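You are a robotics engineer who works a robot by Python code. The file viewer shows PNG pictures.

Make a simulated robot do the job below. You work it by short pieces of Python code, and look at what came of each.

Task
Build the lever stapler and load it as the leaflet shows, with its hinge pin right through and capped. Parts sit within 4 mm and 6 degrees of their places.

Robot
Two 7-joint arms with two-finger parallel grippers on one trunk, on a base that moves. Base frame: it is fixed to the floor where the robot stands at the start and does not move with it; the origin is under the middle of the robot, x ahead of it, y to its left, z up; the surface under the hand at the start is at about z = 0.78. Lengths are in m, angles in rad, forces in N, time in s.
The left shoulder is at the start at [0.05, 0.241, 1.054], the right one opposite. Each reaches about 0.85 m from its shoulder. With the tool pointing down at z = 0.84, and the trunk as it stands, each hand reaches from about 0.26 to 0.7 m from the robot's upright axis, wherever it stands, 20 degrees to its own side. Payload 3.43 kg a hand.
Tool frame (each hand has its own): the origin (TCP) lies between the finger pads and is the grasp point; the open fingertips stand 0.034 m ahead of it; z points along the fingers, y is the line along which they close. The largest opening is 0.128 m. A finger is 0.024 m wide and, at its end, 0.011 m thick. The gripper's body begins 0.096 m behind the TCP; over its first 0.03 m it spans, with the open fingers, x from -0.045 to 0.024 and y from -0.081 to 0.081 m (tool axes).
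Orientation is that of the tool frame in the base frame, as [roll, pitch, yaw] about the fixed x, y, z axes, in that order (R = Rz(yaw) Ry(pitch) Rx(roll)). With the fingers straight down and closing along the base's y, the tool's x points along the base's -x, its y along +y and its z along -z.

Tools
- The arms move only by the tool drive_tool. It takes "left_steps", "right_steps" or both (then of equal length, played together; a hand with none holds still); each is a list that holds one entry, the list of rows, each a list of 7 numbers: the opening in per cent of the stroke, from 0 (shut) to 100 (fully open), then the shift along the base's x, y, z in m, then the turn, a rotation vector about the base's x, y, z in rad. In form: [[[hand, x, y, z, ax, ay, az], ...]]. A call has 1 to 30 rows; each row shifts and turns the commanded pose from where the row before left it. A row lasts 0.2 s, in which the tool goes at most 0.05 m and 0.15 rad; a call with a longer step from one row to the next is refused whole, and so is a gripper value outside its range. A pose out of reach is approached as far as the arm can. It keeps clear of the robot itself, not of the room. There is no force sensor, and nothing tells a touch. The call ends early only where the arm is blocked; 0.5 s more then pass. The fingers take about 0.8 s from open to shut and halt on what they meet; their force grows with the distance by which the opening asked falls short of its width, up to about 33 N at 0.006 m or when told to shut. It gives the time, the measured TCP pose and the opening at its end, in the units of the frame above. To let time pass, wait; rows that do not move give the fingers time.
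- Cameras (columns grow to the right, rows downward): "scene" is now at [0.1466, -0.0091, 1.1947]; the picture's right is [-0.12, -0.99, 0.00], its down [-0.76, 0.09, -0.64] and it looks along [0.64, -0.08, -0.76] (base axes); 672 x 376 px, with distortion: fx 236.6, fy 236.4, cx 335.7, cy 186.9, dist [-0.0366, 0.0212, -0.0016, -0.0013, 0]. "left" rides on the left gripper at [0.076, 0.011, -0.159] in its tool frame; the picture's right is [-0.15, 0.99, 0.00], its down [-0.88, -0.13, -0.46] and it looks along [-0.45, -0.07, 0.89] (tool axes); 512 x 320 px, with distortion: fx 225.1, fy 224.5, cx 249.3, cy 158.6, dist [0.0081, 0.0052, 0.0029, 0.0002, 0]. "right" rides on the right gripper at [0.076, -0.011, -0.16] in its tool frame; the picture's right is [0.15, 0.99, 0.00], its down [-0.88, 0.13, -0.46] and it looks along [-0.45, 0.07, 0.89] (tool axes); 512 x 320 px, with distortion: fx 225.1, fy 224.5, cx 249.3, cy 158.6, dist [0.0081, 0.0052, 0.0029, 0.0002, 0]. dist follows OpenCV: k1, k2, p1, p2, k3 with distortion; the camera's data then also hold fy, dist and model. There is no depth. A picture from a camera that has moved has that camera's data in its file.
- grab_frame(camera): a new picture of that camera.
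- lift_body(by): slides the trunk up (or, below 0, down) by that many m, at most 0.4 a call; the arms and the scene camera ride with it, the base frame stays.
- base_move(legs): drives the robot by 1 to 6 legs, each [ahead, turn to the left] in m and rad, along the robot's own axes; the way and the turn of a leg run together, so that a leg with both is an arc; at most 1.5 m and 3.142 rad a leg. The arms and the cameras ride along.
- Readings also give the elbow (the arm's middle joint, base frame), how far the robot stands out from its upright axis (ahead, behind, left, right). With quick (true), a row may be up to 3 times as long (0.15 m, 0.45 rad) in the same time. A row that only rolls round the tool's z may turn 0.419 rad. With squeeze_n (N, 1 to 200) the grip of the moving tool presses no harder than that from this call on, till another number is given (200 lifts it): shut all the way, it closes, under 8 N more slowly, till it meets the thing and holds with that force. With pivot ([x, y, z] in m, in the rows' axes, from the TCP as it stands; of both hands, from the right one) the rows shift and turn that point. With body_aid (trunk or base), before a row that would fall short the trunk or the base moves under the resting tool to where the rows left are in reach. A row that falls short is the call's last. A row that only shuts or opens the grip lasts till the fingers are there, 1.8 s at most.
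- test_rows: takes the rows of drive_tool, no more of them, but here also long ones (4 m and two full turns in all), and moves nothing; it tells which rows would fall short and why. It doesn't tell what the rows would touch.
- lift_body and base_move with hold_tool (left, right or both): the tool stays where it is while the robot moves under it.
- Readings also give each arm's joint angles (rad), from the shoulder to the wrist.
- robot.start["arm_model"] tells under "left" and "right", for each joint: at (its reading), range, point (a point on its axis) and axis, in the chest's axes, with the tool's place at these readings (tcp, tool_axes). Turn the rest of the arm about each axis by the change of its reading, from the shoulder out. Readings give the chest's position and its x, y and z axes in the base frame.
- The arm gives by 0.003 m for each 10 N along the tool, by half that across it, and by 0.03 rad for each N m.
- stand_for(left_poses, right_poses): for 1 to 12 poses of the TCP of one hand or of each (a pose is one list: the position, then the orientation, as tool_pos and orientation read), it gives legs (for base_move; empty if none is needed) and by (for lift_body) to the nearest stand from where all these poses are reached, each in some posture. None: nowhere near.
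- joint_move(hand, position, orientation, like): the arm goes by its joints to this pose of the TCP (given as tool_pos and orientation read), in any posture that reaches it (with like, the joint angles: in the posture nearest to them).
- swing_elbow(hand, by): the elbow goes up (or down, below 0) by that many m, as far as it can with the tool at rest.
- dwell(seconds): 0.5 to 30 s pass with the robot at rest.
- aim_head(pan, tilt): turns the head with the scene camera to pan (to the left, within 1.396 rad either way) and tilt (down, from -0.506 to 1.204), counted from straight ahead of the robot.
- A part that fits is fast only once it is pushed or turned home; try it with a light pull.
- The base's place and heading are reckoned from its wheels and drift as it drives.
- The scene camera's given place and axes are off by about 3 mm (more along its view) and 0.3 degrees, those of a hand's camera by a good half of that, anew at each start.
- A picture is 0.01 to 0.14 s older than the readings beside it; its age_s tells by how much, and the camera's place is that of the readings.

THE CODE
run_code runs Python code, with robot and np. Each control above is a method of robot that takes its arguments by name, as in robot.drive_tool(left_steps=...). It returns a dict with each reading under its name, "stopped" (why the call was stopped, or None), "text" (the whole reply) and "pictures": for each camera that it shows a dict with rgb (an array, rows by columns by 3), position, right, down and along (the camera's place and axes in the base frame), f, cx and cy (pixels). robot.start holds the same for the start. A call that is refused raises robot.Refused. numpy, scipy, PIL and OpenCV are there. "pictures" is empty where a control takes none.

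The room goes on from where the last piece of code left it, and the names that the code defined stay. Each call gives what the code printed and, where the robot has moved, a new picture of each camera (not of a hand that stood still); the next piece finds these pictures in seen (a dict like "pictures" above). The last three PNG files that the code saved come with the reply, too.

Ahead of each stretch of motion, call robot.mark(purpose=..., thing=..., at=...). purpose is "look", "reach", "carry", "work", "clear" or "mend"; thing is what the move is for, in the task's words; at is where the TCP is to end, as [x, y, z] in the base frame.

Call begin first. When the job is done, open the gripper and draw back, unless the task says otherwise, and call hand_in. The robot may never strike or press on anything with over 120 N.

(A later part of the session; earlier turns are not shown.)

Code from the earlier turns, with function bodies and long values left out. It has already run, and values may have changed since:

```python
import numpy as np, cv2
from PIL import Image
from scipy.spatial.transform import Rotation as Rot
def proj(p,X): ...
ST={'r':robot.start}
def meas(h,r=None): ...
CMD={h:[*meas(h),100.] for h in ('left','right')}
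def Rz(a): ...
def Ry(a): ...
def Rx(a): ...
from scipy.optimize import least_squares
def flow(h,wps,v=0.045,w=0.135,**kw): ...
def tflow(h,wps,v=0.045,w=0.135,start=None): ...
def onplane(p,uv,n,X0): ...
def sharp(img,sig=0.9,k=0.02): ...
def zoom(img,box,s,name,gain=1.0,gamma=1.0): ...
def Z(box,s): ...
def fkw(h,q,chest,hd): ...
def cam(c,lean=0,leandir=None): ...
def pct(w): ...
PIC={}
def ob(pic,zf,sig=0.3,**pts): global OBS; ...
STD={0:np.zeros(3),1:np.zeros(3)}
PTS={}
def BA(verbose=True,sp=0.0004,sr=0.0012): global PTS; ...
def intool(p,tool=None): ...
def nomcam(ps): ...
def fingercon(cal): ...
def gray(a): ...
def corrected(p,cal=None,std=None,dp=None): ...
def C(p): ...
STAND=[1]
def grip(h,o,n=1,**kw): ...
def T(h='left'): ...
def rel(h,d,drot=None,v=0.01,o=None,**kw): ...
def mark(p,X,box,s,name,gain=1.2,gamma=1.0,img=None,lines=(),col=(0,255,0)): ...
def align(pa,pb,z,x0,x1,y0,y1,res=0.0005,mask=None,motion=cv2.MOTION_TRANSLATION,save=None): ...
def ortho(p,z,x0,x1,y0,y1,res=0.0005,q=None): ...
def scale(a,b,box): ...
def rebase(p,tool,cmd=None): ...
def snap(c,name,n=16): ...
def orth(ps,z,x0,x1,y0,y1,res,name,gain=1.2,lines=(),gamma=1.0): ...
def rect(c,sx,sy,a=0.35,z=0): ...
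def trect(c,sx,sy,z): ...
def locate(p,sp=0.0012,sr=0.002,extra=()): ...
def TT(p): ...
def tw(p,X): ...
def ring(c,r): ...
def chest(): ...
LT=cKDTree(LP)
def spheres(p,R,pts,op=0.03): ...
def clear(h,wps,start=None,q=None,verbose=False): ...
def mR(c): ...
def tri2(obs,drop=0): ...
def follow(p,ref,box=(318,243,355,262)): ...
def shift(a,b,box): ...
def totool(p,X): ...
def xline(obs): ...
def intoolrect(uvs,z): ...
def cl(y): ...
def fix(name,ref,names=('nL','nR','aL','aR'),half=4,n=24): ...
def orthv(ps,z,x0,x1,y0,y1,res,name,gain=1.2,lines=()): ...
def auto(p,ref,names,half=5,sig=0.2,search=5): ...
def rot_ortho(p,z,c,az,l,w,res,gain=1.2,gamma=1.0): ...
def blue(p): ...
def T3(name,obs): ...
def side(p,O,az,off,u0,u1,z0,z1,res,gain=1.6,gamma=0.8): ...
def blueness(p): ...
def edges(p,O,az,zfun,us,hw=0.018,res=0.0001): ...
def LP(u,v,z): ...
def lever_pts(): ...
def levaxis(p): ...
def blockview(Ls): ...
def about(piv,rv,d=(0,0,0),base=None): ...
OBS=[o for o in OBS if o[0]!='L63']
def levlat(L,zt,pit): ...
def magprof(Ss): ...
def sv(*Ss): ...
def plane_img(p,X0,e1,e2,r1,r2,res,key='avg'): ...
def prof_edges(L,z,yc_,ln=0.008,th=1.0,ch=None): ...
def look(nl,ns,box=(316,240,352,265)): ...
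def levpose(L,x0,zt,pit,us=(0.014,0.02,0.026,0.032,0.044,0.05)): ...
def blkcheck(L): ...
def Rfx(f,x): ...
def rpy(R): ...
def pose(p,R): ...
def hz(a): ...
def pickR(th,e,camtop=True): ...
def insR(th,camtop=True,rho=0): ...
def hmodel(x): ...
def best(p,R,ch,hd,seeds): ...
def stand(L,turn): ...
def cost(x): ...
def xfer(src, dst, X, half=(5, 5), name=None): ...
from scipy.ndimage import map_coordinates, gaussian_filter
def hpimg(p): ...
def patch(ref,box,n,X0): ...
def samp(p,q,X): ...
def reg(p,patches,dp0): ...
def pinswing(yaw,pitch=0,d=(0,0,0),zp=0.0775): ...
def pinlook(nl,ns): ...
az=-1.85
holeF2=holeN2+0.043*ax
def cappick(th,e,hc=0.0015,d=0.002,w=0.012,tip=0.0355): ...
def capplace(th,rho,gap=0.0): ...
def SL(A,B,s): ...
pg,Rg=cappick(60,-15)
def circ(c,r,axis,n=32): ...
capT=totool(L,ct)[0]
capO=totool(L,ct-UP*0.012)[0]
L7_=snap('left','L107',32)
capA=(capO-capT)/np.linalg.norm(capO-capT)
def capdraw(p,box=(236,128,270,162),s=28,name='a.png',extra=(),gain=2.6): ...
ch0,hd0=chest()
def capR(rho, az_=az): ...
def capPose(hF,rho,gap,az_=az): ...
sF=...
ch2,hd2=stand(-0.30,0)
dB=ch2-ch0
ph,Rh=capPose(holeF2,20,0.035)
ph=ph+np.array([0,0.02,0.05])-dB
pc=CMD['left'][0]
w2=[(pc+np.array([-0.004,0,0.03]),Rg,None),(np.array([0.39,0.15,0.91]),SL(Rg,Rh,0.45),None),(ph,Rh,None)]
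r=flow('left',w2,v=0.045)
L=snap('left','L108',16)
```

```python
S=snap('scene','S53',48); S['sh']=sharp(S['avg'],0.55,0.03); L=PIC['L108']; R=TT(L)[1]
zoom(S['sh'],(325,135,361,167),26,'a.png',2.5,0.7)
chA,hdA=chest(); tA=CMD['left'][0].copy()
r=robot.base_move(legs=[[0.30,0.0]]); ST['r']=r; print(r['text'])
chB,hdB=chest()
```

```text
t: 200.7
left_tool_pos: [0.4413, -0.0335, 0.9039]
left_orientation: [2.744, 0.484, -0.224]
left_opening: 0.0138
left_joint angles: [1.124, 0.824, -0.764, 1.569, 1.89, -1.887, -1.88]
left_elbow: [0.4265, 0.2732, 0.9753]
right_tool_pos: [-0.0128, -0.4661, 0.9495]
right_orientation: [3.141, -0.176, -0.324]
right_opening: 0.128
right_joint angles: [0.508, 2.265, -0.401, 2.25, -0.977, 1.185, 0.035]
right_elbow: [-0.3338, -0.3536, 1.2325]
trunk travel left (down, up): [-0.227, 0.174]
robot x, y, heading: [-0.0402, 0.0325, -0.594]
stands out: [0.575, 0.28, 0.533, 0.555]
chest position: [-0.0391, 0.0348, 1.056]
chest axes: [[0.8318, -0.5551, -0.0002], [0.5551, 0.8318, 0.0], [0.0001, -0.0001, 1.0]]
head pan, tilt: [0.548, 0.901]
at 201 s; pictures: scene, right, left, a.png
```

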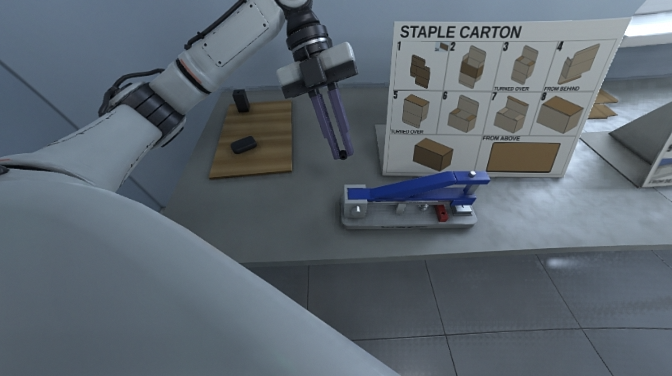

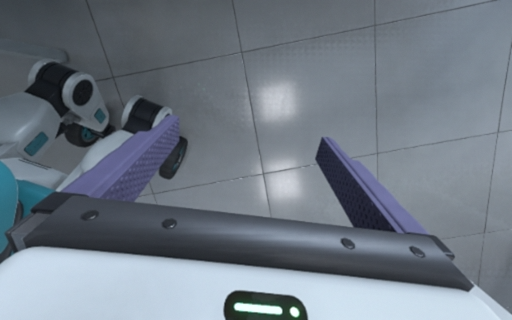

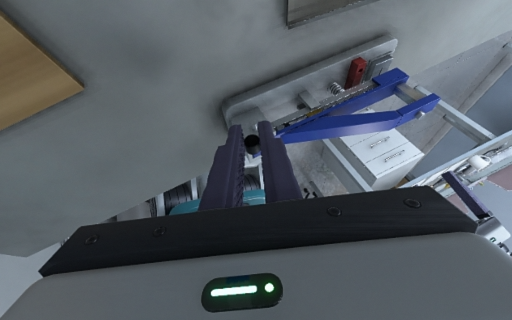

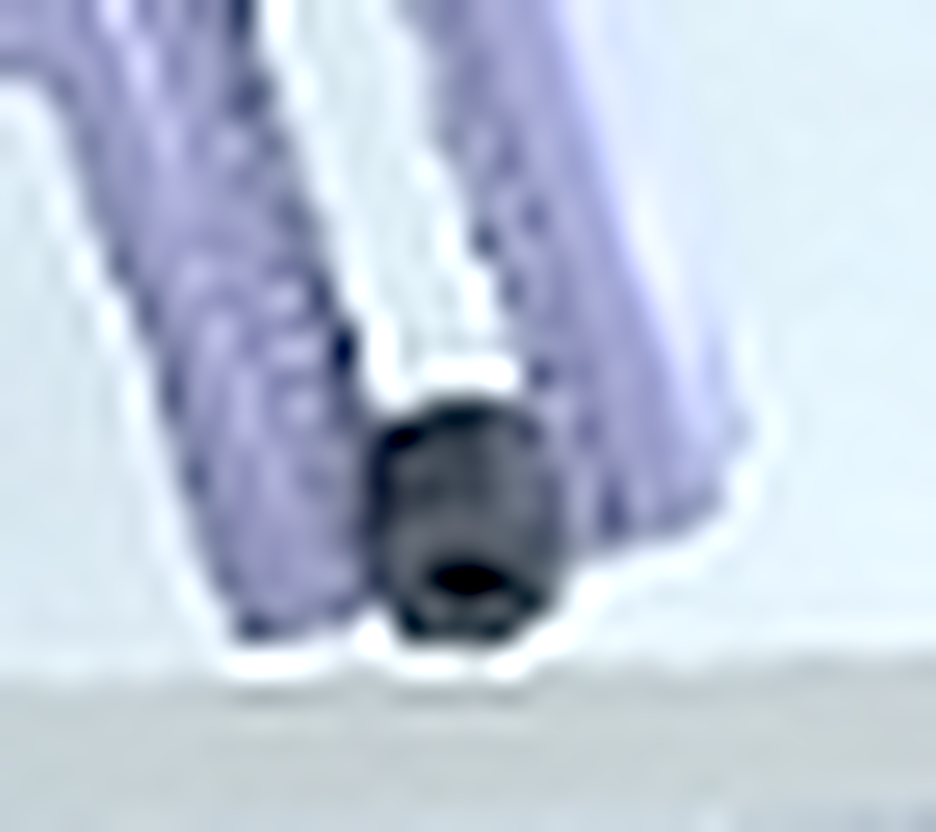

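```python
STAND[0]=3; STD[3]=np.array([-0.007,-0.003,np.radians(2.2)])
c0_=np.array([0.35,0,0])
def toW(X):
    s=STD[STAND[0]]; return (np.array(X)-c0_-np.array([s[0],s[1],0]))@Rz(np.degrees(s[2]))+c0_
def toS(X):
    s=STD[STAND[0]]; return (np.array(X)-c0_)@Rz(np.degrees(s[2])).T+c0_+np.array([s[0],s[1],0])
D_=Rz(0.15); CMD['left'][0]=chB+D_@(tA-chA); CMD['left'][0][2]=tA[2]+0.0005; CMD['left'][1]=D_@CMD['left'][1]; print(CMD['left'][0],meas('left')[0])
L=snap('left','L109',32); S=snap('scene','S54',32); S['sh']=sharp(S['avg'],0.55,0.03)
hF=np.array([0.3670,-0.0612,0.831])
pts=[PTS[k] for k in ['blk_bn','blk_bf','blk_fn','blk_ff','rN','rF','nL','aL','aL2']]+[hF,hF+[0.01,0,0]]
mark(L,pts,(215,25,445,175),6,'a.png',1.4,0.9)
mark(S,pts,(335,165,495,235),9,'b.png',1.2)
mark(L,pts,(228,108,292,172),16,'c.png',1.5,0.9)
```

```text
[ 0.4399 -0.0326  0.9023] [ 0.4413 -0.0335  0.9039]
at 201 s; pictures: a.png, b.png, c.png
```

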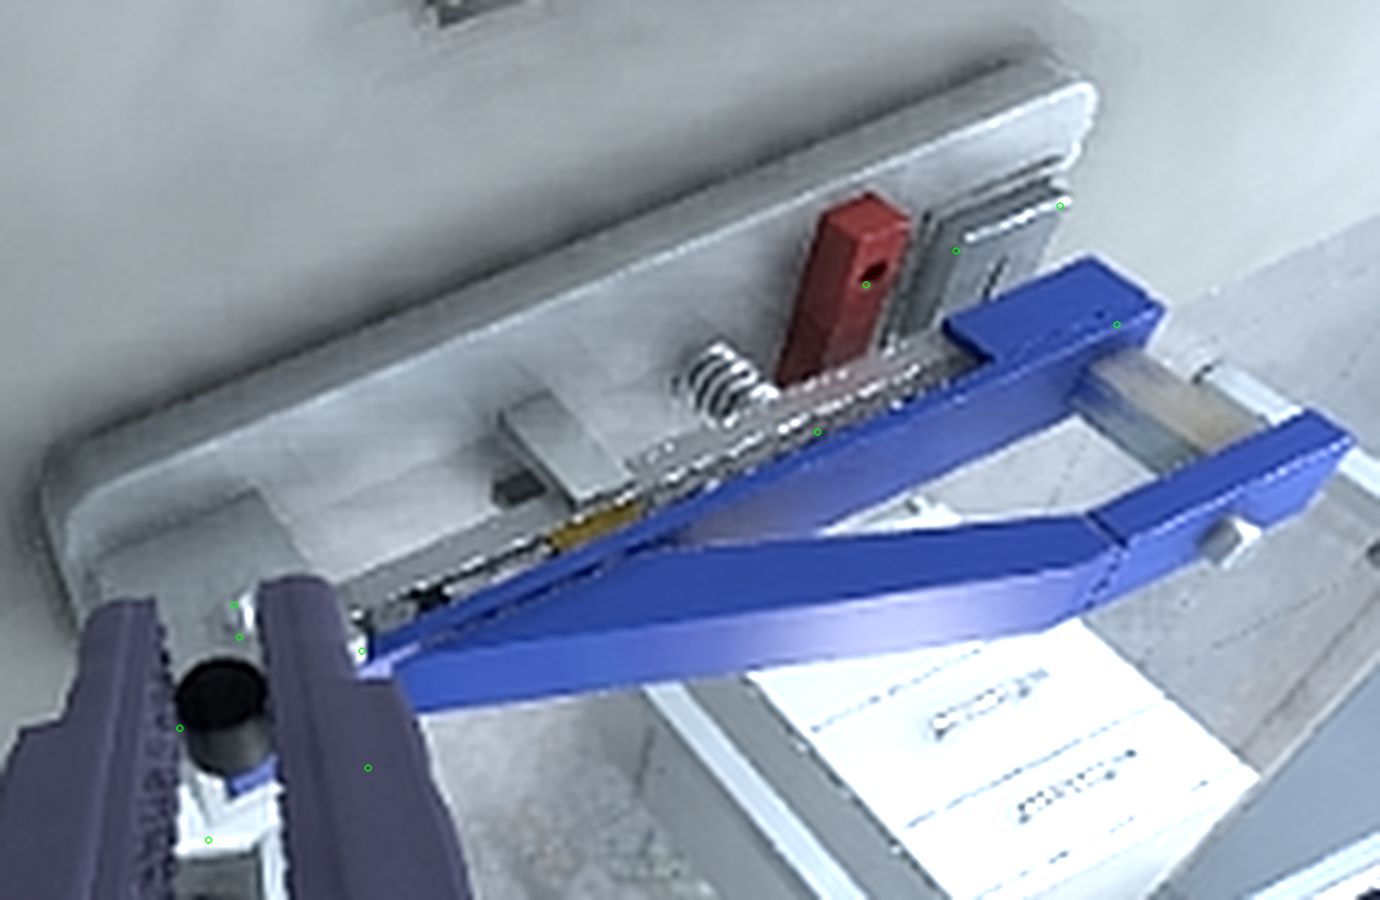

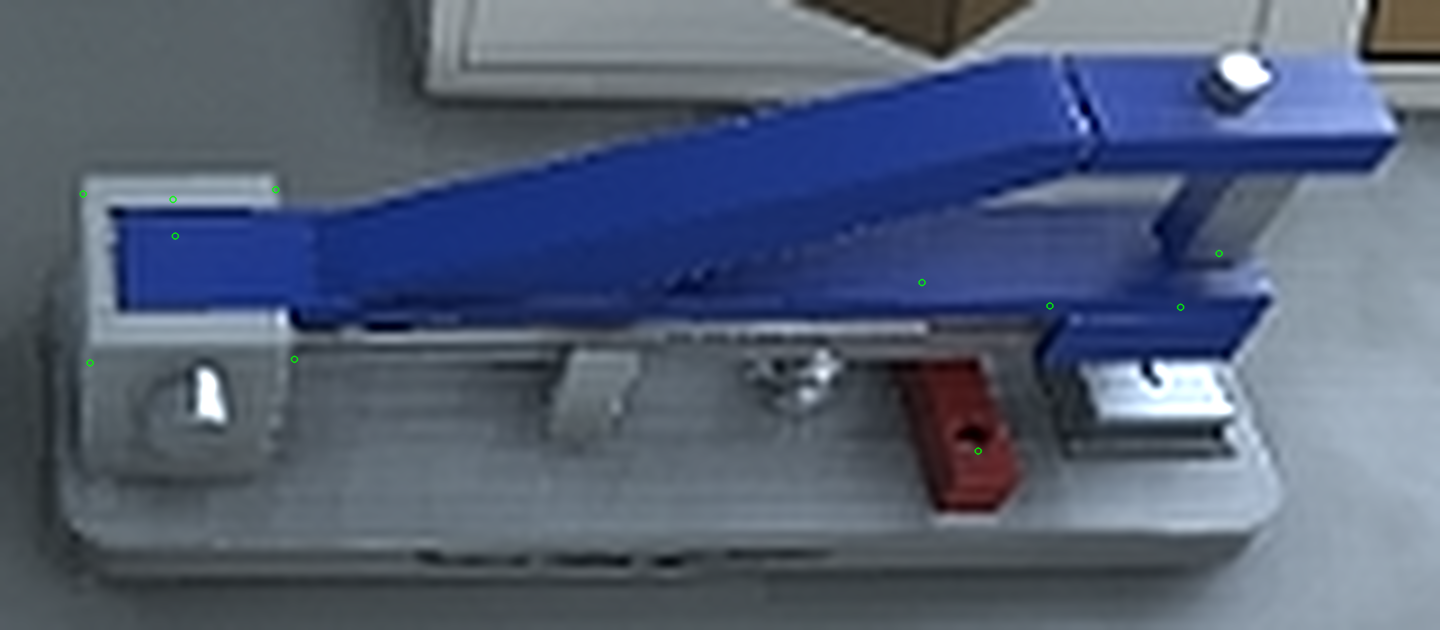

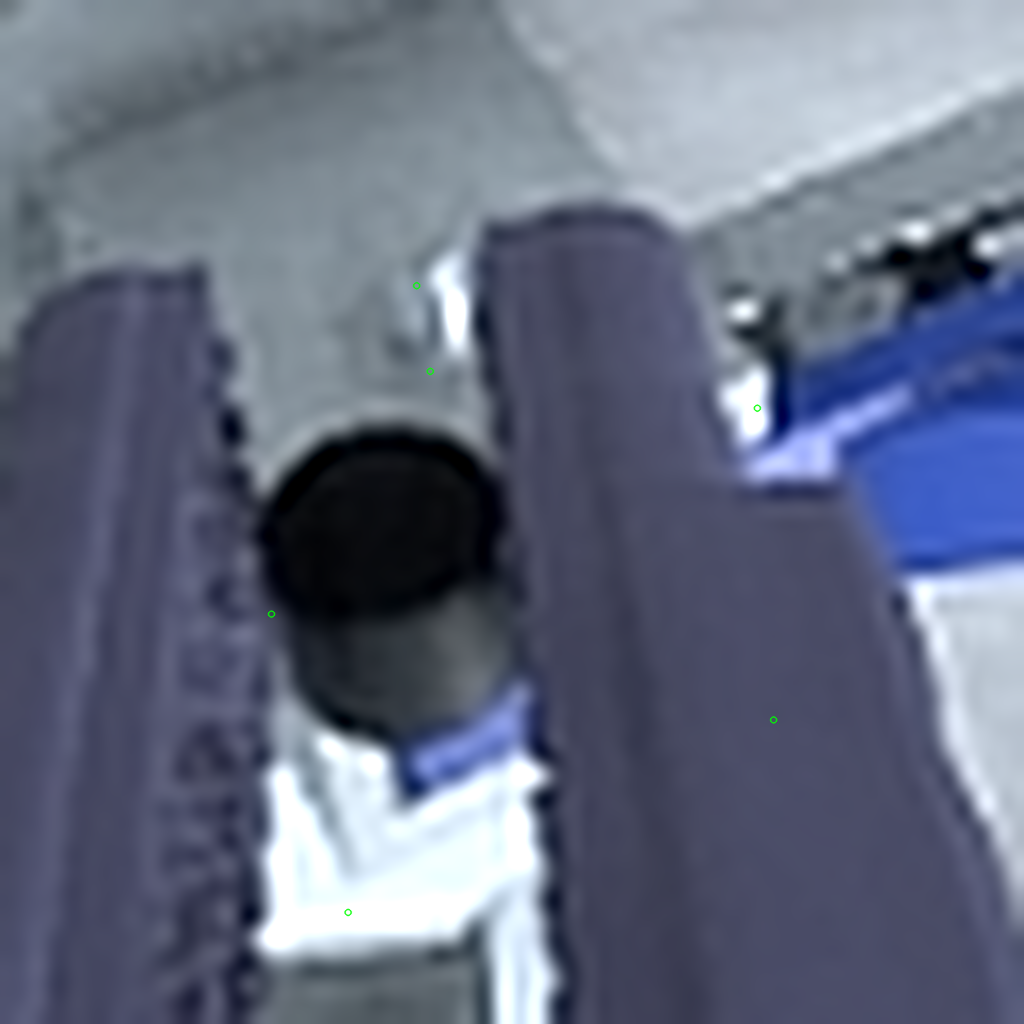

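```python
zb=Z((335,165),9)
ob('S54',zb,sig=0.25,blk_bn=(88,346),blk_bf=(82,175),blk_fn=(291,342),blk_ff=(277,175),rN=(971,435))
za=Z((215,25),6)
ob('L109',za,sig=0.35,rF=(874,271))
ob('L109',za,sig=0.6,aL2=(963,238),aL=(1068,199))
def fitstd(names):
    def f(x):
        r=[]
        for n in names:
            p=PIC[n]; q=corrected(p,std=x)
            for o in OBS:
                if o[0]==n and o[1] in PTS: r+=list((proj(q,PTS[o[1]])[0]-o[2])/o[3])
        return np.array(r)
    s=least_squares(f,STD[STAND[0]],x_scale=0.001); return s.x,np.round(s.fun,1)
print(fitstd(['S54'])); print(fitstd(['L109'])); x,_=fitstd(['S54','L109']); STD[3]=x; print(x,np.degrees(x[2]),_)
locate(PIC['S54']); locate(PIC['L109'])
L=PIC['L109']
bl=[np.array([PTS['blk_bf'],PTS['blk_ff'],[0.367,-0.0812,0.795],[0.3667,-0.0411,0.795],PTS['blk_bf']]),circ(hF,0.003,[1,0,0]),circ(hF+[0.009,0,0],0.003,[1,0,0])]
mark(L,pts[:-2],(215,25,445,175),6,'a.png',1.4,0.9,lines=bl[:1])
mark(L,[],(222,98,292,168),16,'c.png',1.5,1.1,lines=bl)
```

```text
(array([-0.0114, -0.0031,  0.0415]), array([ 0.3, -0.7,  0.2,  1.1,  0.3, -0.3, -1.4, -0.5,  0.6,  0.3]))
(array([-0.0154, -0.0025,  0.0619]), array([ 0.2, -0.1,  0.1,  0.5, -0.4, -0.4]))
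[-0.0116 -0.0029  0.0436] 2.4966489808654355 [ 0.5 -0.9  0.5  0.9  0.5 -0.3 -1.  -0.6  1.   0.8 -1.5  0.  -0.5 -0.  -0.6 -1.6]
S54 dp [-0.05  0.03  0.3 ] [ 0.    0.01 -0.03] res [[0.06, -0.21], [0.08, 0.26], [0.06, -0.08], [-0.33, -0.13], [0.12, 0.17]]
L109 dp [ 0.12  0.38 -0.33] [ 0.02 -0.01  0.02] res [[-0.1, 0.19], [0.1, 0.16], [0.03, -0.78]]
  true TCP [ 0.4409 -0.0327  0.9024] cmd [ 0.4399 -0.0326  0.9023] t2 [ 0.4419 -0.0325  0.9049]
at 201 s; pictures: a.png, c.png
```

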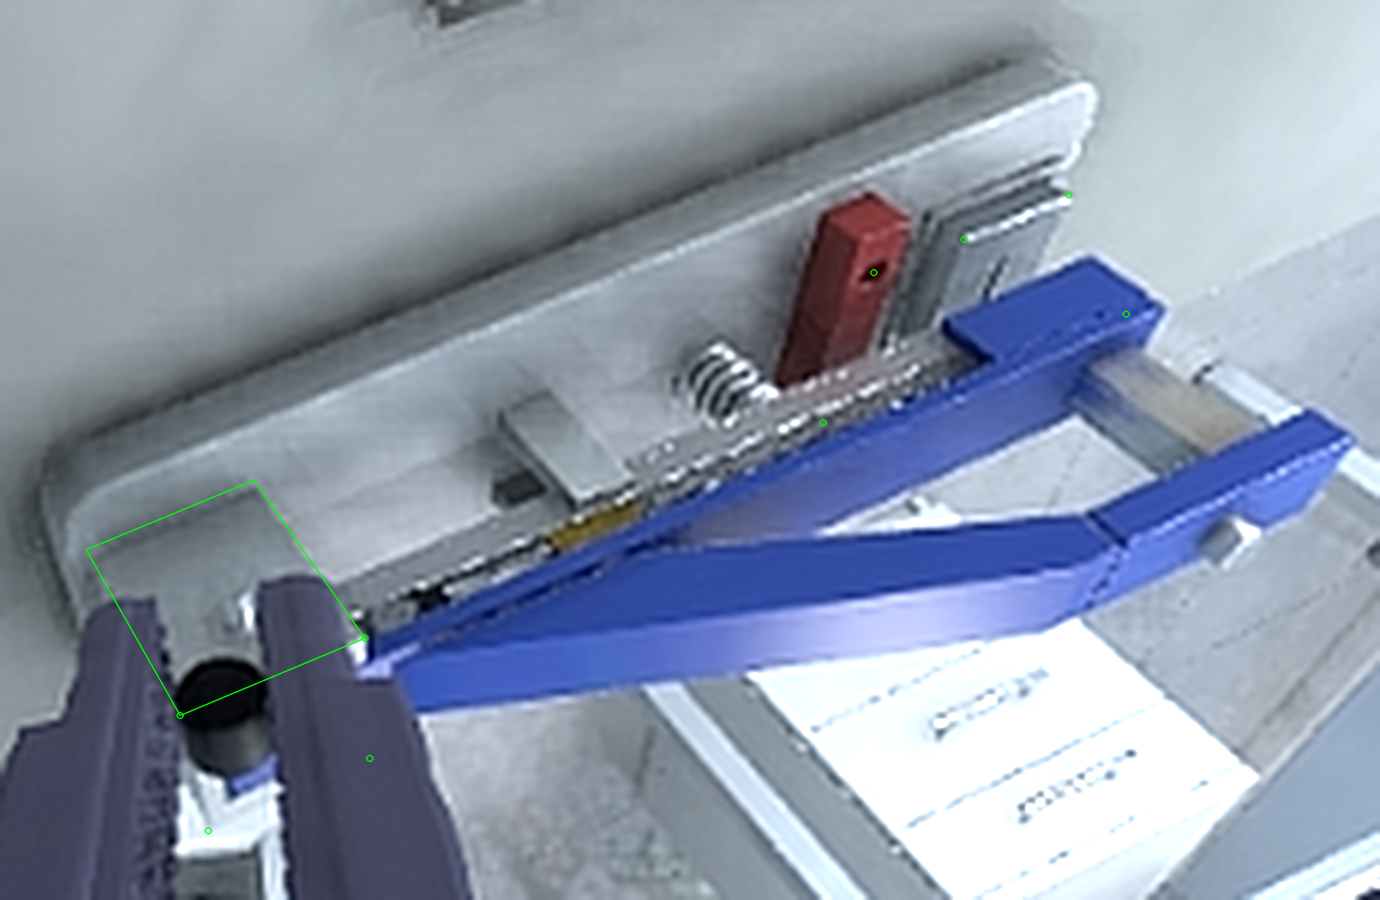

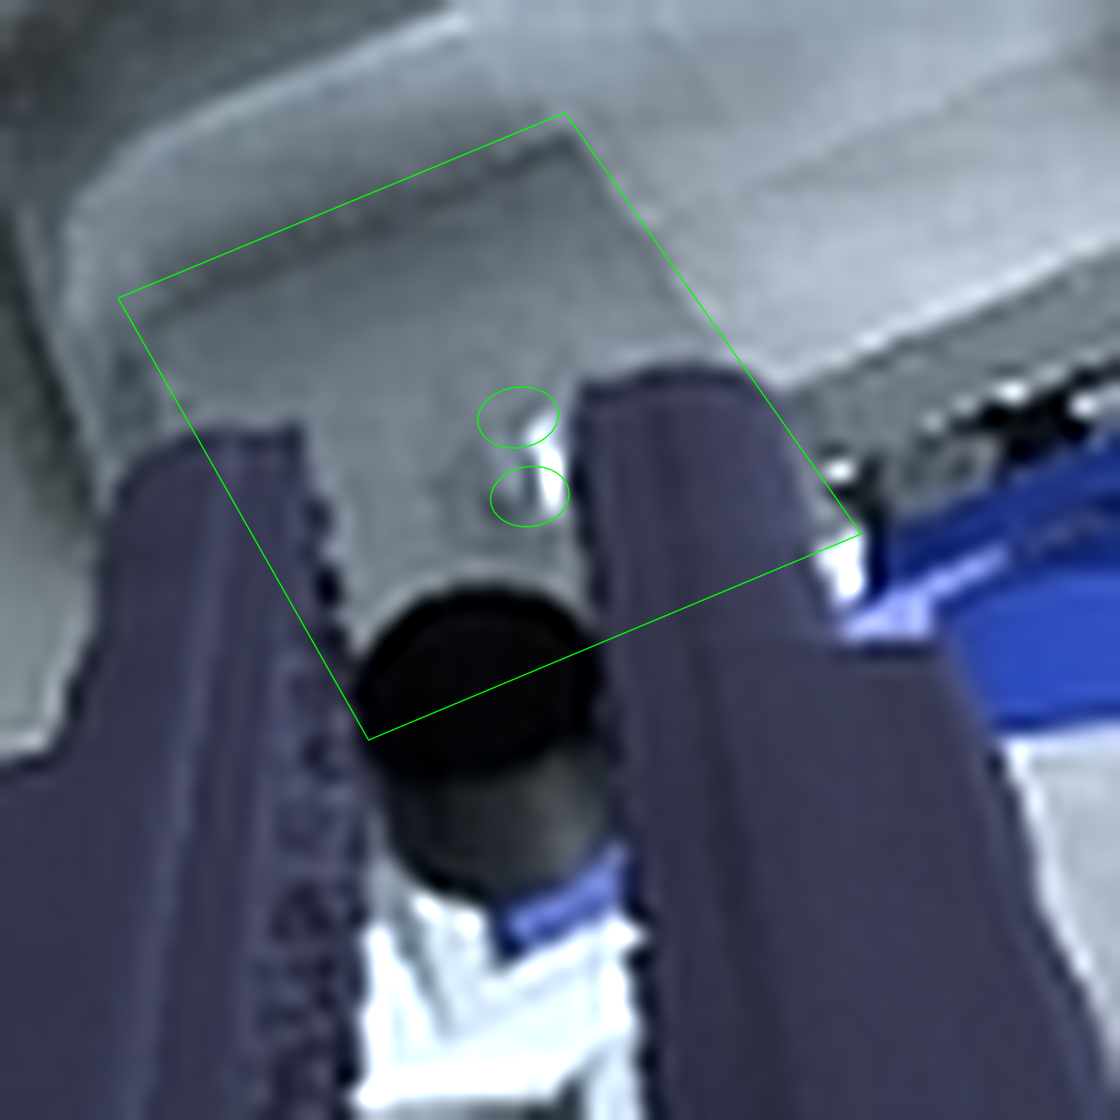

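```python
azW=0.35-np.degrees(STD[3][2]); hFw=toW(hF); print(azW,hFw)
p_,R_=capPose(hFw,20,0.021,azW); p_=p_-np.array([0.0007,0.0003,0.0])
wps=[(p_+np.array([0.004,0.004,0.02]),R_,None),(p_,R_,None)]
t=tflow('left',wps+[(p_-0.022*hz(azW),R_,None)]); clear('left',wps)
if 'every row' in t['text']:
    robot.mark(purpose='carry',thing='cap',at=(p_-0.021*hz(azW)).tolist())
    r=flow('left',wps,v=0.02)
    L=snap('left','L110',32); S=snap('scene','S55',40); S['sh']=sharp(S['avg'],0.55,0.03); S['dp']=PIC['S54']['dp'].copy()
    mark(L,pts[:-2],(195,20,485,190),5,'a.png',1.4,0.9,lines=bl[:1])
    zoom(L['sh'],(216,108,292,190),13,'b.png',1.5,1.0)
    zoom(S['sh'],(330,155,386,215),18,'c.png',1.4)
```

```text
-2.1466489808654354 [ 0.376  -0.0595  0.831 ]
2 rows
every row is in reach
leaflet clearance (0.06034936493225749, 'body', 1) lowest (np.float64(0.8952431752388731), 'forearm', 1) q end [ 1.03  0.8  -0.81  1.61  1.82 -1.78 -1.9 ] elbow [0.4225 0.2697 0.9502]
left t 202.6 pos [ 0.4255 -0.0527  0.8527] err(mm) [0.1 1.2 0.9] rot err(deg) [-0.01 -0.06 -0.22] open 0.0138 stopped None
  joints [1.056, 0.812, -0.855, 1.606, 1.841, -1.758, -1.915] elbow [0.4214, 0.2715, 0.9553] chest [-0.0394, 0.0331, 1.0561]
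at 203 s; pictures: scene, left, a.png, b.png, c.png
```

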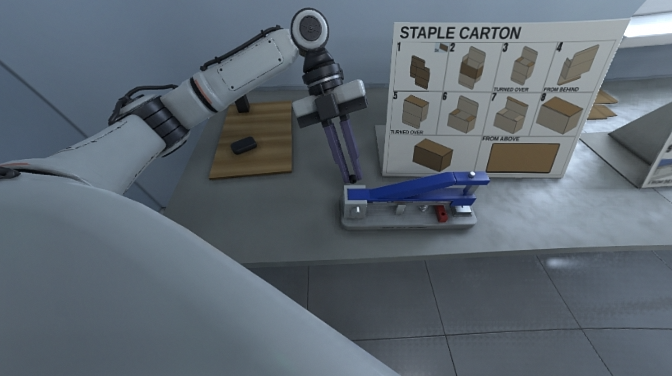

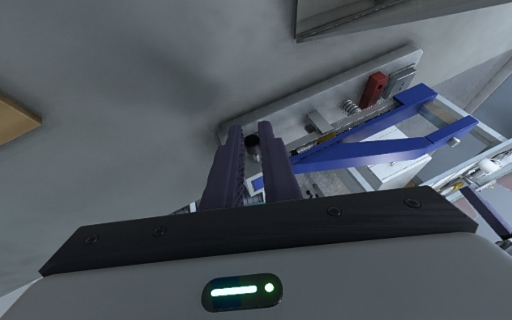

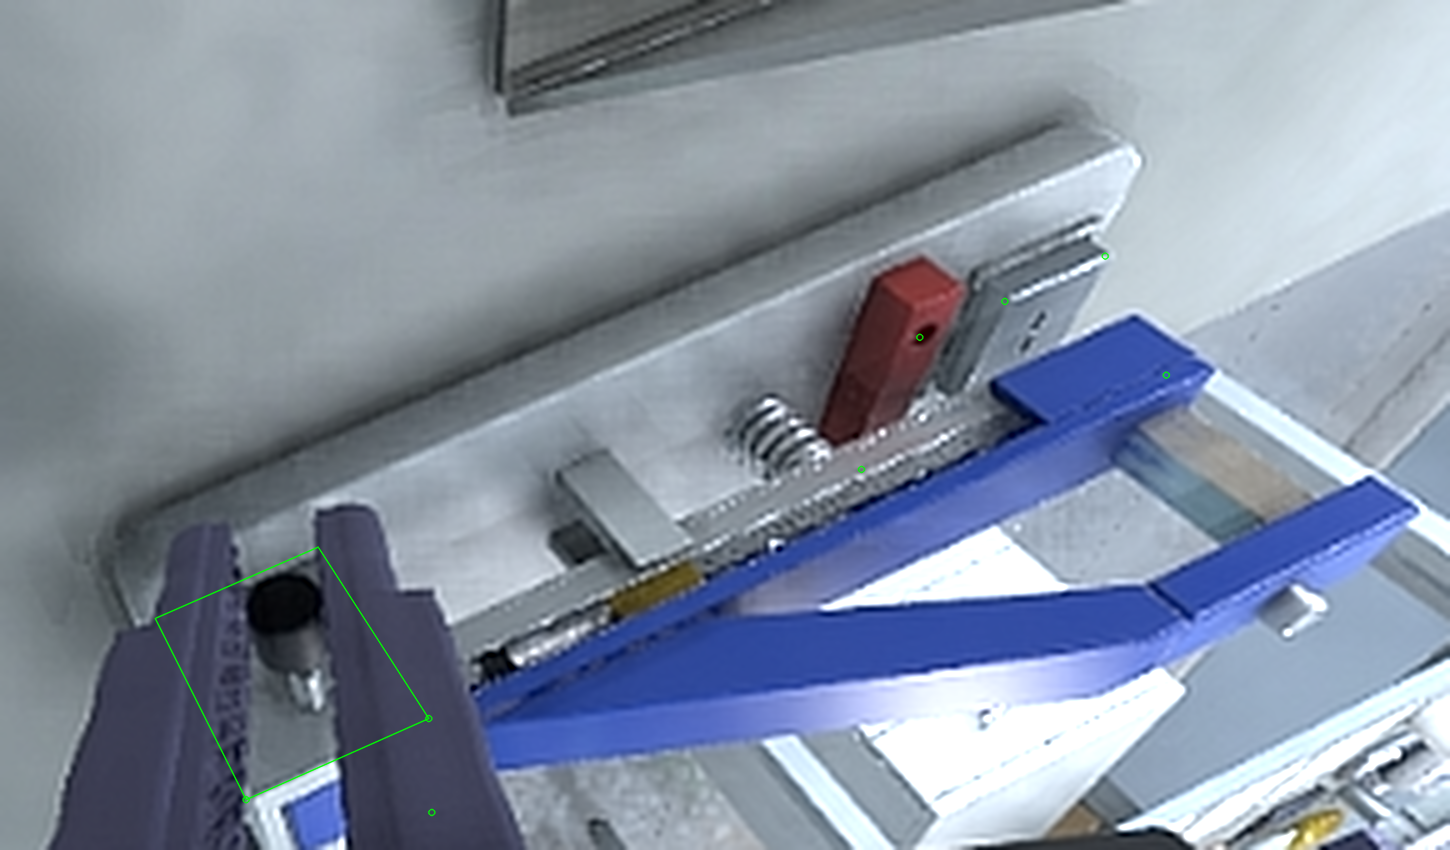

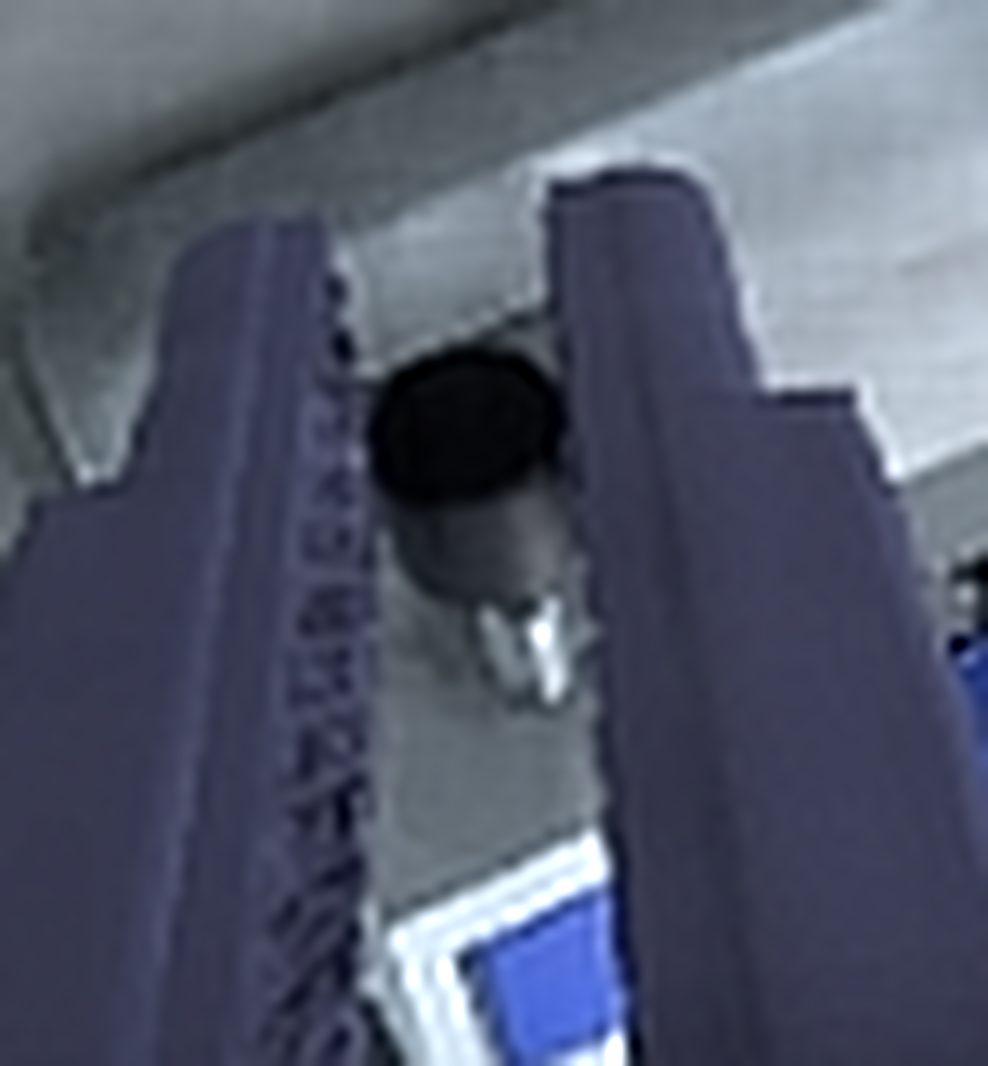

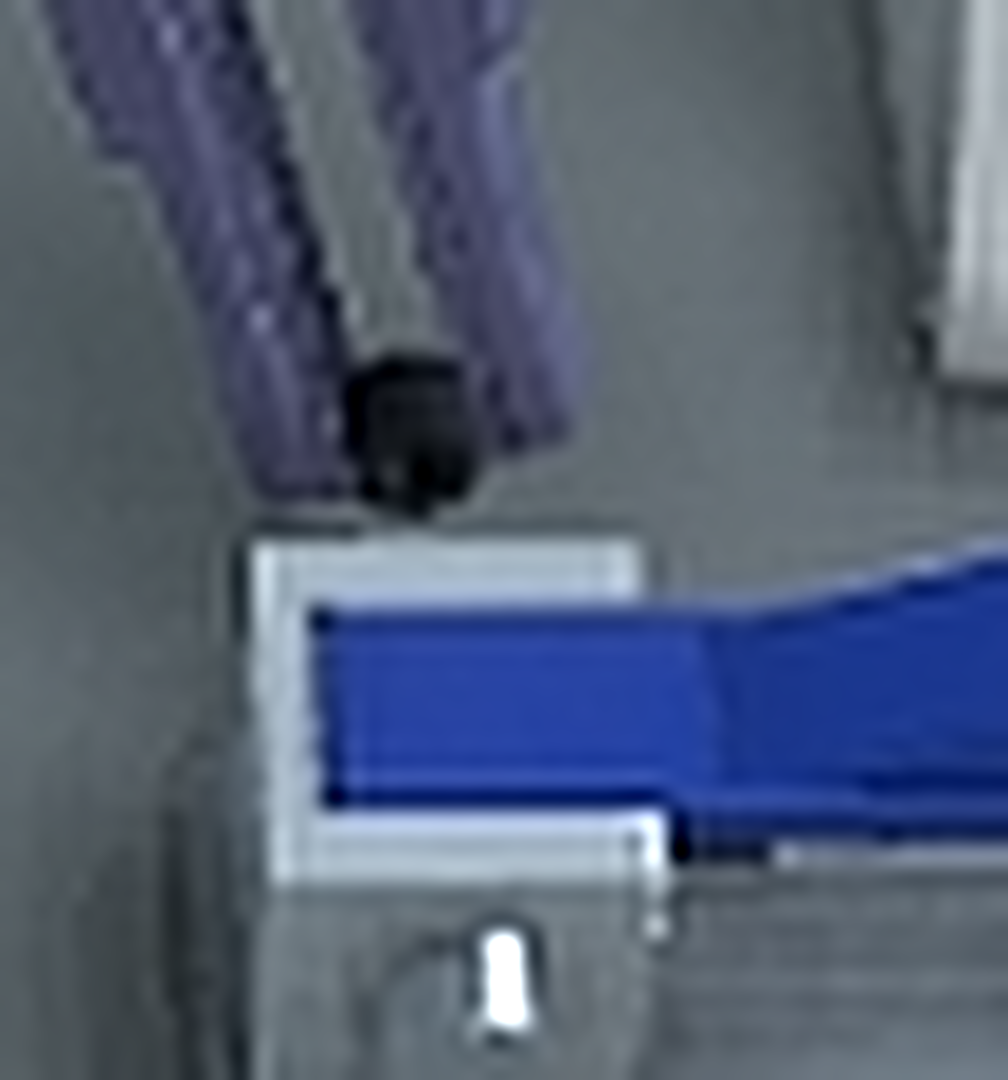

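```python
L=PIC['L110']; S=PIC['S55']
za=Z((195,20),5); zb=Z((216,108),13); zc=Z((330,155),18)
ob('L110',za,sig=0.35,rF=(924,334)); ob('L110',za,sig=0.7,aL2=(1007,301),aL=(1108,254))
ob('L110',zb,sig=0.25,blk_bf=(384,934))
ob('S55',zc,sig=0.2,blk_bf=(250,540),blk_ff=(640,540),blk_bn=(272,885),blk_fn=(668,880))
locate(L); locate(S)
def capW(p): 
    return toS(tw(p,capT)[0]),toS(tw(p,capO)[0])
ct_,co_=capW(L); print('cap opening - hole',co_-hF,'axis',(ct_-co_)/0.012)
a_=(ct_-co_)/0.012
ln=[circ(ct_,0.0074,a_),circ(co_,0.0074,a_),circ(co_,0.003,a_),(circ(hF,0.003,[1,0,0]),(255,0,0)),(circ(hF+[0.008,0,0],0.003,[1,0,0]),(255,0,0)),(bl[0],(255,255,0)),(np.array([PTS[k] for k in ('blk_bf','blk_bn','blk_fn','blk_ff')]),(255,255,0))]
mark(L,[],(234,128,274,190),18,'a.png',1.9,0.9,lines=ln)
mark(S,[],(340,168,372,208),26,'b.png',2.0,0.8,lines=ln)
zoom(L['sh'],(244,146,268,170),36,'c.png',1.7,1.0)
```

```text
L110 dp [ 0.14  1.13 -0.38] [-0.07  0.01 -0.03] res [[-0.02, 0.28], [0.34, -0.31], [0.2, -0.0], [-0.1, -0.08]]
  true TCP [ 0.4258 -0.0522  0.8515] cmd [ 0.4254 -0.0539  0.8518] t2 [ 0.4262 -0.0546  0.8541]
S55 dp [ 0.54  0.02 -0.17] [-0.01  0.01  0.01] res [[0.26, 0.4], [-0.15, 0.03], [-0.33, -0.2], [0.23, -0.22]]
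cap opening - hole [ 0.0206  0.0016 -0.0003] axis [1.     0.0022 0.001 ]
at 203 s; pictures: a.png, b.png, c.png
```

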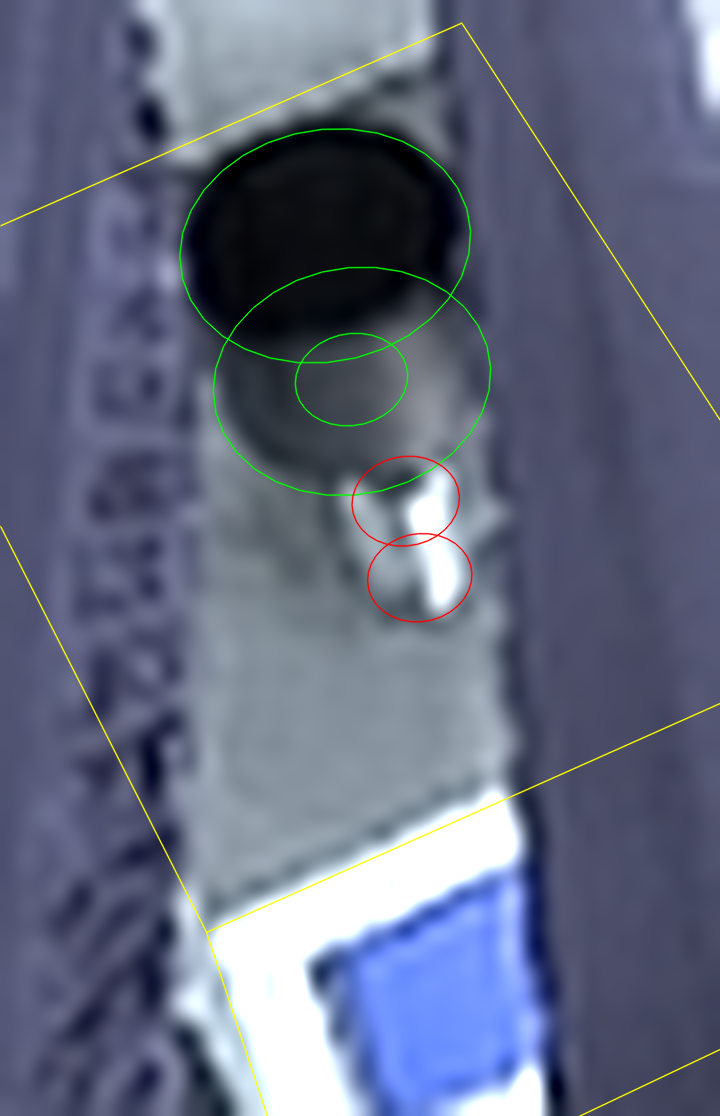

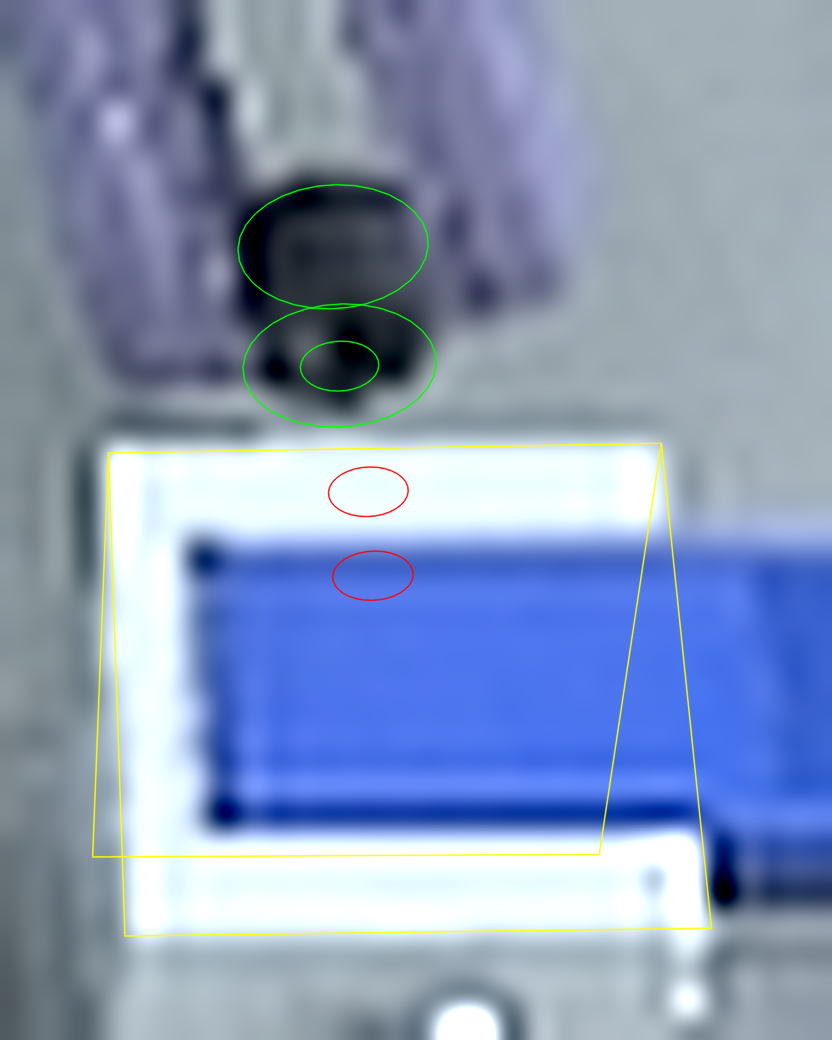

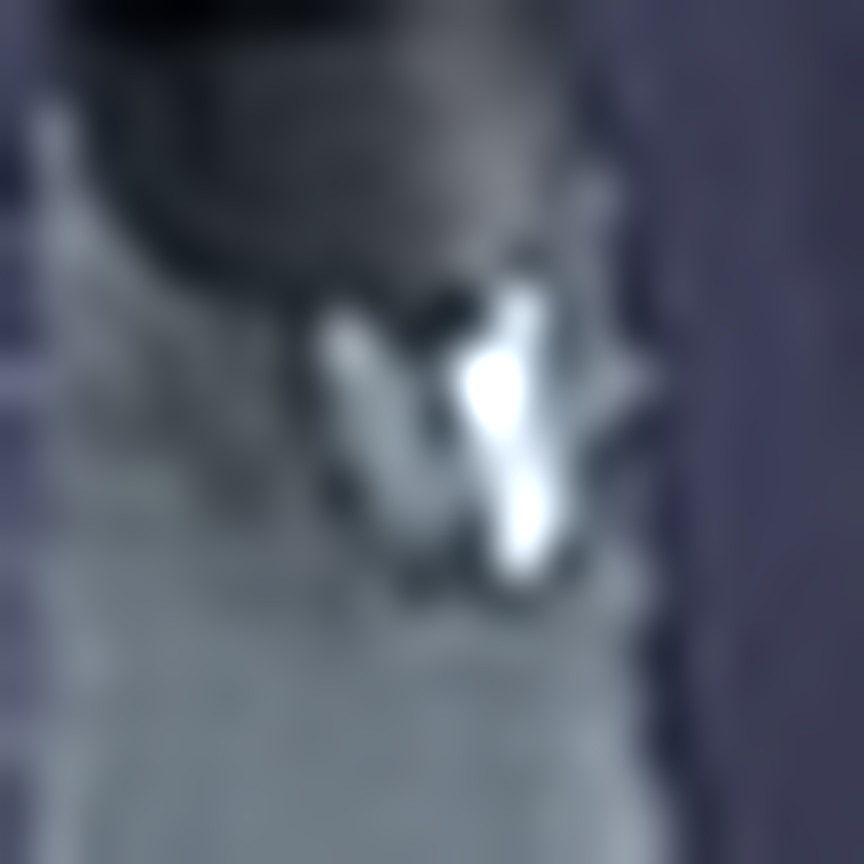

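```python
def edge_obs(p,q,X,Nout,sign,rng=1.6):
    """X: 3D points, Nout: 3D offsets giving the outward normal; sign +1: brighter outside"""
    g=gray(p['avg']).astype(float); out=[]
    for x,n in zip(X,Nout):
        uv=proj(q,[x,x+n*1e-3]); d=uv[1]-uv[0]; d/=np.linalg.norm(d); s=np.arange(-rng-1,rng+1.01,0.1)
        v=map_coordinates(g,[uv[0,1]+s*d[1],uv[0,0]+s*d[0]],order=3); gr=sign*np.gradient(gaussian_filter(v,2)); gr[:10]=0; gr[-10:]=0
        k=gr.argmax()
        if 10<k<len(s)-11 and gr[k]>0.6: out.append((x,uv[0]+s[k]*d,d,s[k]))
    return out
def sil(c,a,r,o,angs,sgn):
    v=c-o; u=v-a*(v@a); u/=np.linalg.norm(u); w=np.cross(a,u); N=[sgn*u*np.cos(t)+w*np.sin(t) for t in np.radians(angs)]
    return [c+r*n for n in N],N
def imgnormal(q,X,N,a,s):
    # outward normal in the picture of a circle's outline
    out=[]
    for x,n in zip(X,N):
        t=np.cross(a,n); ray_=x-q['position']; m=np.cross(t,ray_); m/=np.linalg.norm(m); out.append(m*np.sign(m@n))
    return out
def capedges(p,ct_,co_):
    q=C(p); a=(ct_-co_)/np.linalg.norm(ct_-co_); o=np.array(q['position']); near=(o-ct_)@a>0; E=[]
    for c,sg,nm in ((ct_,1 if near else -1,'T'),(co_,-1 if near else 1,'O')):
        X,N=sil(c,a,0.0072,o,np.arange(-50,51,10),sg); e=edge_obs(p,q,X,imgnormal(q,X,N,a,1),1); E.append(e); print(p['name'],nm,np.round([k[3] for k in e],2))
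    return E
EL=capedges(L,ct_,co_); ES=capedges(S,ct_,co_)
def lineedge(p,A,B,n,sign,ts):
    q=C(p); X=[A+(B-A)*t for t in ts]; N=[]
    for x in X:
        m=np.cross(B-A,x-q['position']); m/=np.linalg.norm(m); N.append(m*np.sign(m@np.array(n)))
    e=edge_obs(p,q,X,N,sign); print(p['name'],n,np.round([k[3] for k in e],2)); return e
bf,ff,bn,fn=[PTS[k] for k in ('blk_bf','blk_ff','blk_bn','blk_fn')]
BL=lineedge(L,bf,ff,[1,0,0],-1,np.linspace(0.06,0.42,7))+lineedge(L,bf,bn,[0,1,0],-1,np.linspace(0.12,0.3,3))
BS=lineedge(S,bf,ff,[1,0,0],-1,np.linspace(0.1,0.9,7))+lineedge(S,bf,bn,[0,1,0],-1,np.linspace(0.1,0.9,7))+lineedge(S,bn,fn,[-1,0,0],-1,np.linspace(0.1,0.9,7))
```

```text
L110 T [0.4 0.7 0.6 1.2 1.  0.8 0.8 0.9 1.1 0.4]
L110 O [ 0.3  1.   1.2  0.1 -0.5 -0.3 -0.4 -0.4 -0.3]
S55 T [0.4 0.5 0.5 0.4 0.5 0.5 0.5 0.6 0.6 0.5 0.4]
S55 O [-0.7 -0.9 -1.   0.9 -0.1 -0.1 -0.1  0.3  0.7  1.2]
L110 [1, 0, 0] [0.2 0.1 0.2 0.3 0.5 0.6 0.5]
L110 [0, 1, 0] [-0.6 -0.3]
S55 [1, 0, 0] [0.3 0.2 0.7 0.2 0.2 0.1 0.1]
S55 [0, 1, 0] [ 0.2  0.3  0.4  0.3 -0.2 -0.1 -0.2]
S55 [-1, 0, 0] [0.  0.1 0.1 0.2 0.2 0.2 0.2]
at 203 s; pictures: none, as the robot has not moved
```

```python
q=C(L); zc2=Z((244,146),36)
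pinc=onplane(q,zc2(440,425),[0,0,1],[0,0,0.8311]); print('pin centre line',pinc)
print('cap axis at x of that',co_+a_*(pinc[0]-co_[0]))
g=gray(L['avg']).astype(float)
for dx in (0.001,0.003,0.005):
    ys=np.arange(-0.007,0.0071,0.0007); u=np.cross([1,0,0],hF-q['position']); u/=np.linalg.norm(u); u*=np.sign(u[1])
    uv=proj(q,hF+[dx,0,0]+np.outer(ys,u)); print(dx,np.round(map_coordinates(g,[uv[:,1],uv[:,0]],order=3)).astype(int))
print(u,np.round(ys*1000,1)); print('cap offset along u',(co_-a_*0.017-hF)@u)
```

```text
pin centre line [ 0.372  -0.0605  0.8311]
cap axis at x of that [ 0.372  -0.0596  0.8307]
0.001 [ 39  38  36  39  45  56  83 117 137 122  94  79  76  72  62  49  46  52  53  53  53]
0.003 [ 39  39  39  44  55  70  89 116 135 129 100  77  78  79  69  51  45  49  48  46  47]
0.005 [ 39  40  48  63  72  77  88 118 151 152 105  72  75  80  74  59  47  45  47  47  46]
[ 0.      0.9581 -0.2866] [-7.  -6.3 -5.6 -4.9 -4.2 -3.5 -2.8 -2.1 -1.4 -0.7  0.   0.7  1.4  2.1  2.8  3.5  4.2  4.9  5.6  6.3  7. ]
cap offset along u 0.0016342582127673107
at 203 s; pictures: none, as the robot has not moved
```

```python
axW=hz(azW)
r=rel('left',-0.0105*axW+np.array([0,-0.0012,0.0003]),v=0.005)
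def caplook(nl,ns,prev):
    L=snap('left',nl,32); S=snap('scene',ns,40); S['sh']=sharp(S['avg'],0.55,0.03); S['dp']=PIC['S55']['dp'].copy()
    x,e=reg(L,PATF,PIC[prev]['dp']*np.r_[1,1,1,1,1,1]); ct_,co_=capW(L); a_=(ct_-co_)/0.012
    print(nl,np.round(x[:3]*1000,2),np.round(np.degrees(x[3:]),2),round(e,3),'cap opening - hole',np.round((co_-hF)*1000,2),'u',round((co_-hF)@u*1000,2))
    ln=[circ(ct_,0.0074,a_),circ(co_,0.0074,a_),(circ(hF,0.003,[1,0,0]),(255,0,0)),(np.array([PTS[k] for k in ('blk_ff','blk_bf','blk_bn','blk_fn')]),(255,255,0))]
    a=mark(L,[],(234,128,274,186),16,'a.png',1.9,0.9,lines=ln); b=zoom(L['sh'],(234,128,274,186),16,'a.png',1.9,0.9); Image.fromarray(np.hstack([a,b])).save('a.png')
    a=zoom(PIC['S55']['sh'],(338,165,376,225),15,'b.png',1.5,0.9); b=zoom(S['sh'],(338,165,376,225),15,'b.png',1.5,0.9); Image.fromarray(np.hstack([a,b])).save('b.png')
    return L,S
L10=PIC['L110']
def patchX(ref,X0,e1,e2,r1,r2,res=0.001):
    A,B=np.meshgrid(np.arange(*r1,res),np.arange(*r2,res)); X=np.array(X0)+A.reshape(-1,1)*np.array(e1)+B.reshape(-1,1)*np.array(e2); return X,samp(ref,C(ref),X)
PATF=[(*patchX(L10,[0.3667,-0.0411,0.8463],[-1,0,0],[0,-1,0],(-0.003,0.016),(0.0,0.011),0.0005),1.0),
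      (*patchX(L10,[0.375,-0.218,0.811],[0,-1,0],[0,0,-1],(0,0.024),(-0.004,0.018)),1.0),
      (*patchX(L10,[0.3595,-0.138,0.83],[0,-1,0],[0,0,-1],(0,0.022),(0,0.036)),1.0),
      (*patchX(L10,[0.359,-0.23,0.85],[0,-1,0],[0,0,-1],(0,0.055),(0,0.03)),0.7),
      (*patchX(L10,[0.3565,-0.115,0.846],[0,-1,0],[0,0,-1],(0,0.05),(0,0.014)),0.7),
      (*patchX(L10,[0.382,-0.09,0.80],[0,-1,0],[0,0,-1],(0,0.12),(0,0.024),0.002),1.0)]
L,S=caplook('L111','S56','L110')
```

```text
left t 203.6 pos [ 0.4159 -0.0547  0.8533] err(mm) [1.  0.  1.2] rot err(deg) [-0.01 -0.06 -0.22] open 0.0138 stopped None
  joints [1.045, 0.815, -0.852, 1.646, 1.843, -1.744, -1.885] elbow [0.4219, 0.276, 0.9556] chest [-0.0394, 0.033, 1.0561]
L111 [ 1.36  1.46 -0.36] [-0.02  0.4  -0.2 ] 0.078 cap opening - hole [11.63  0.27  0.35] u 0.15
at 204 s; pictures: scene, left, a.png, b.png
```

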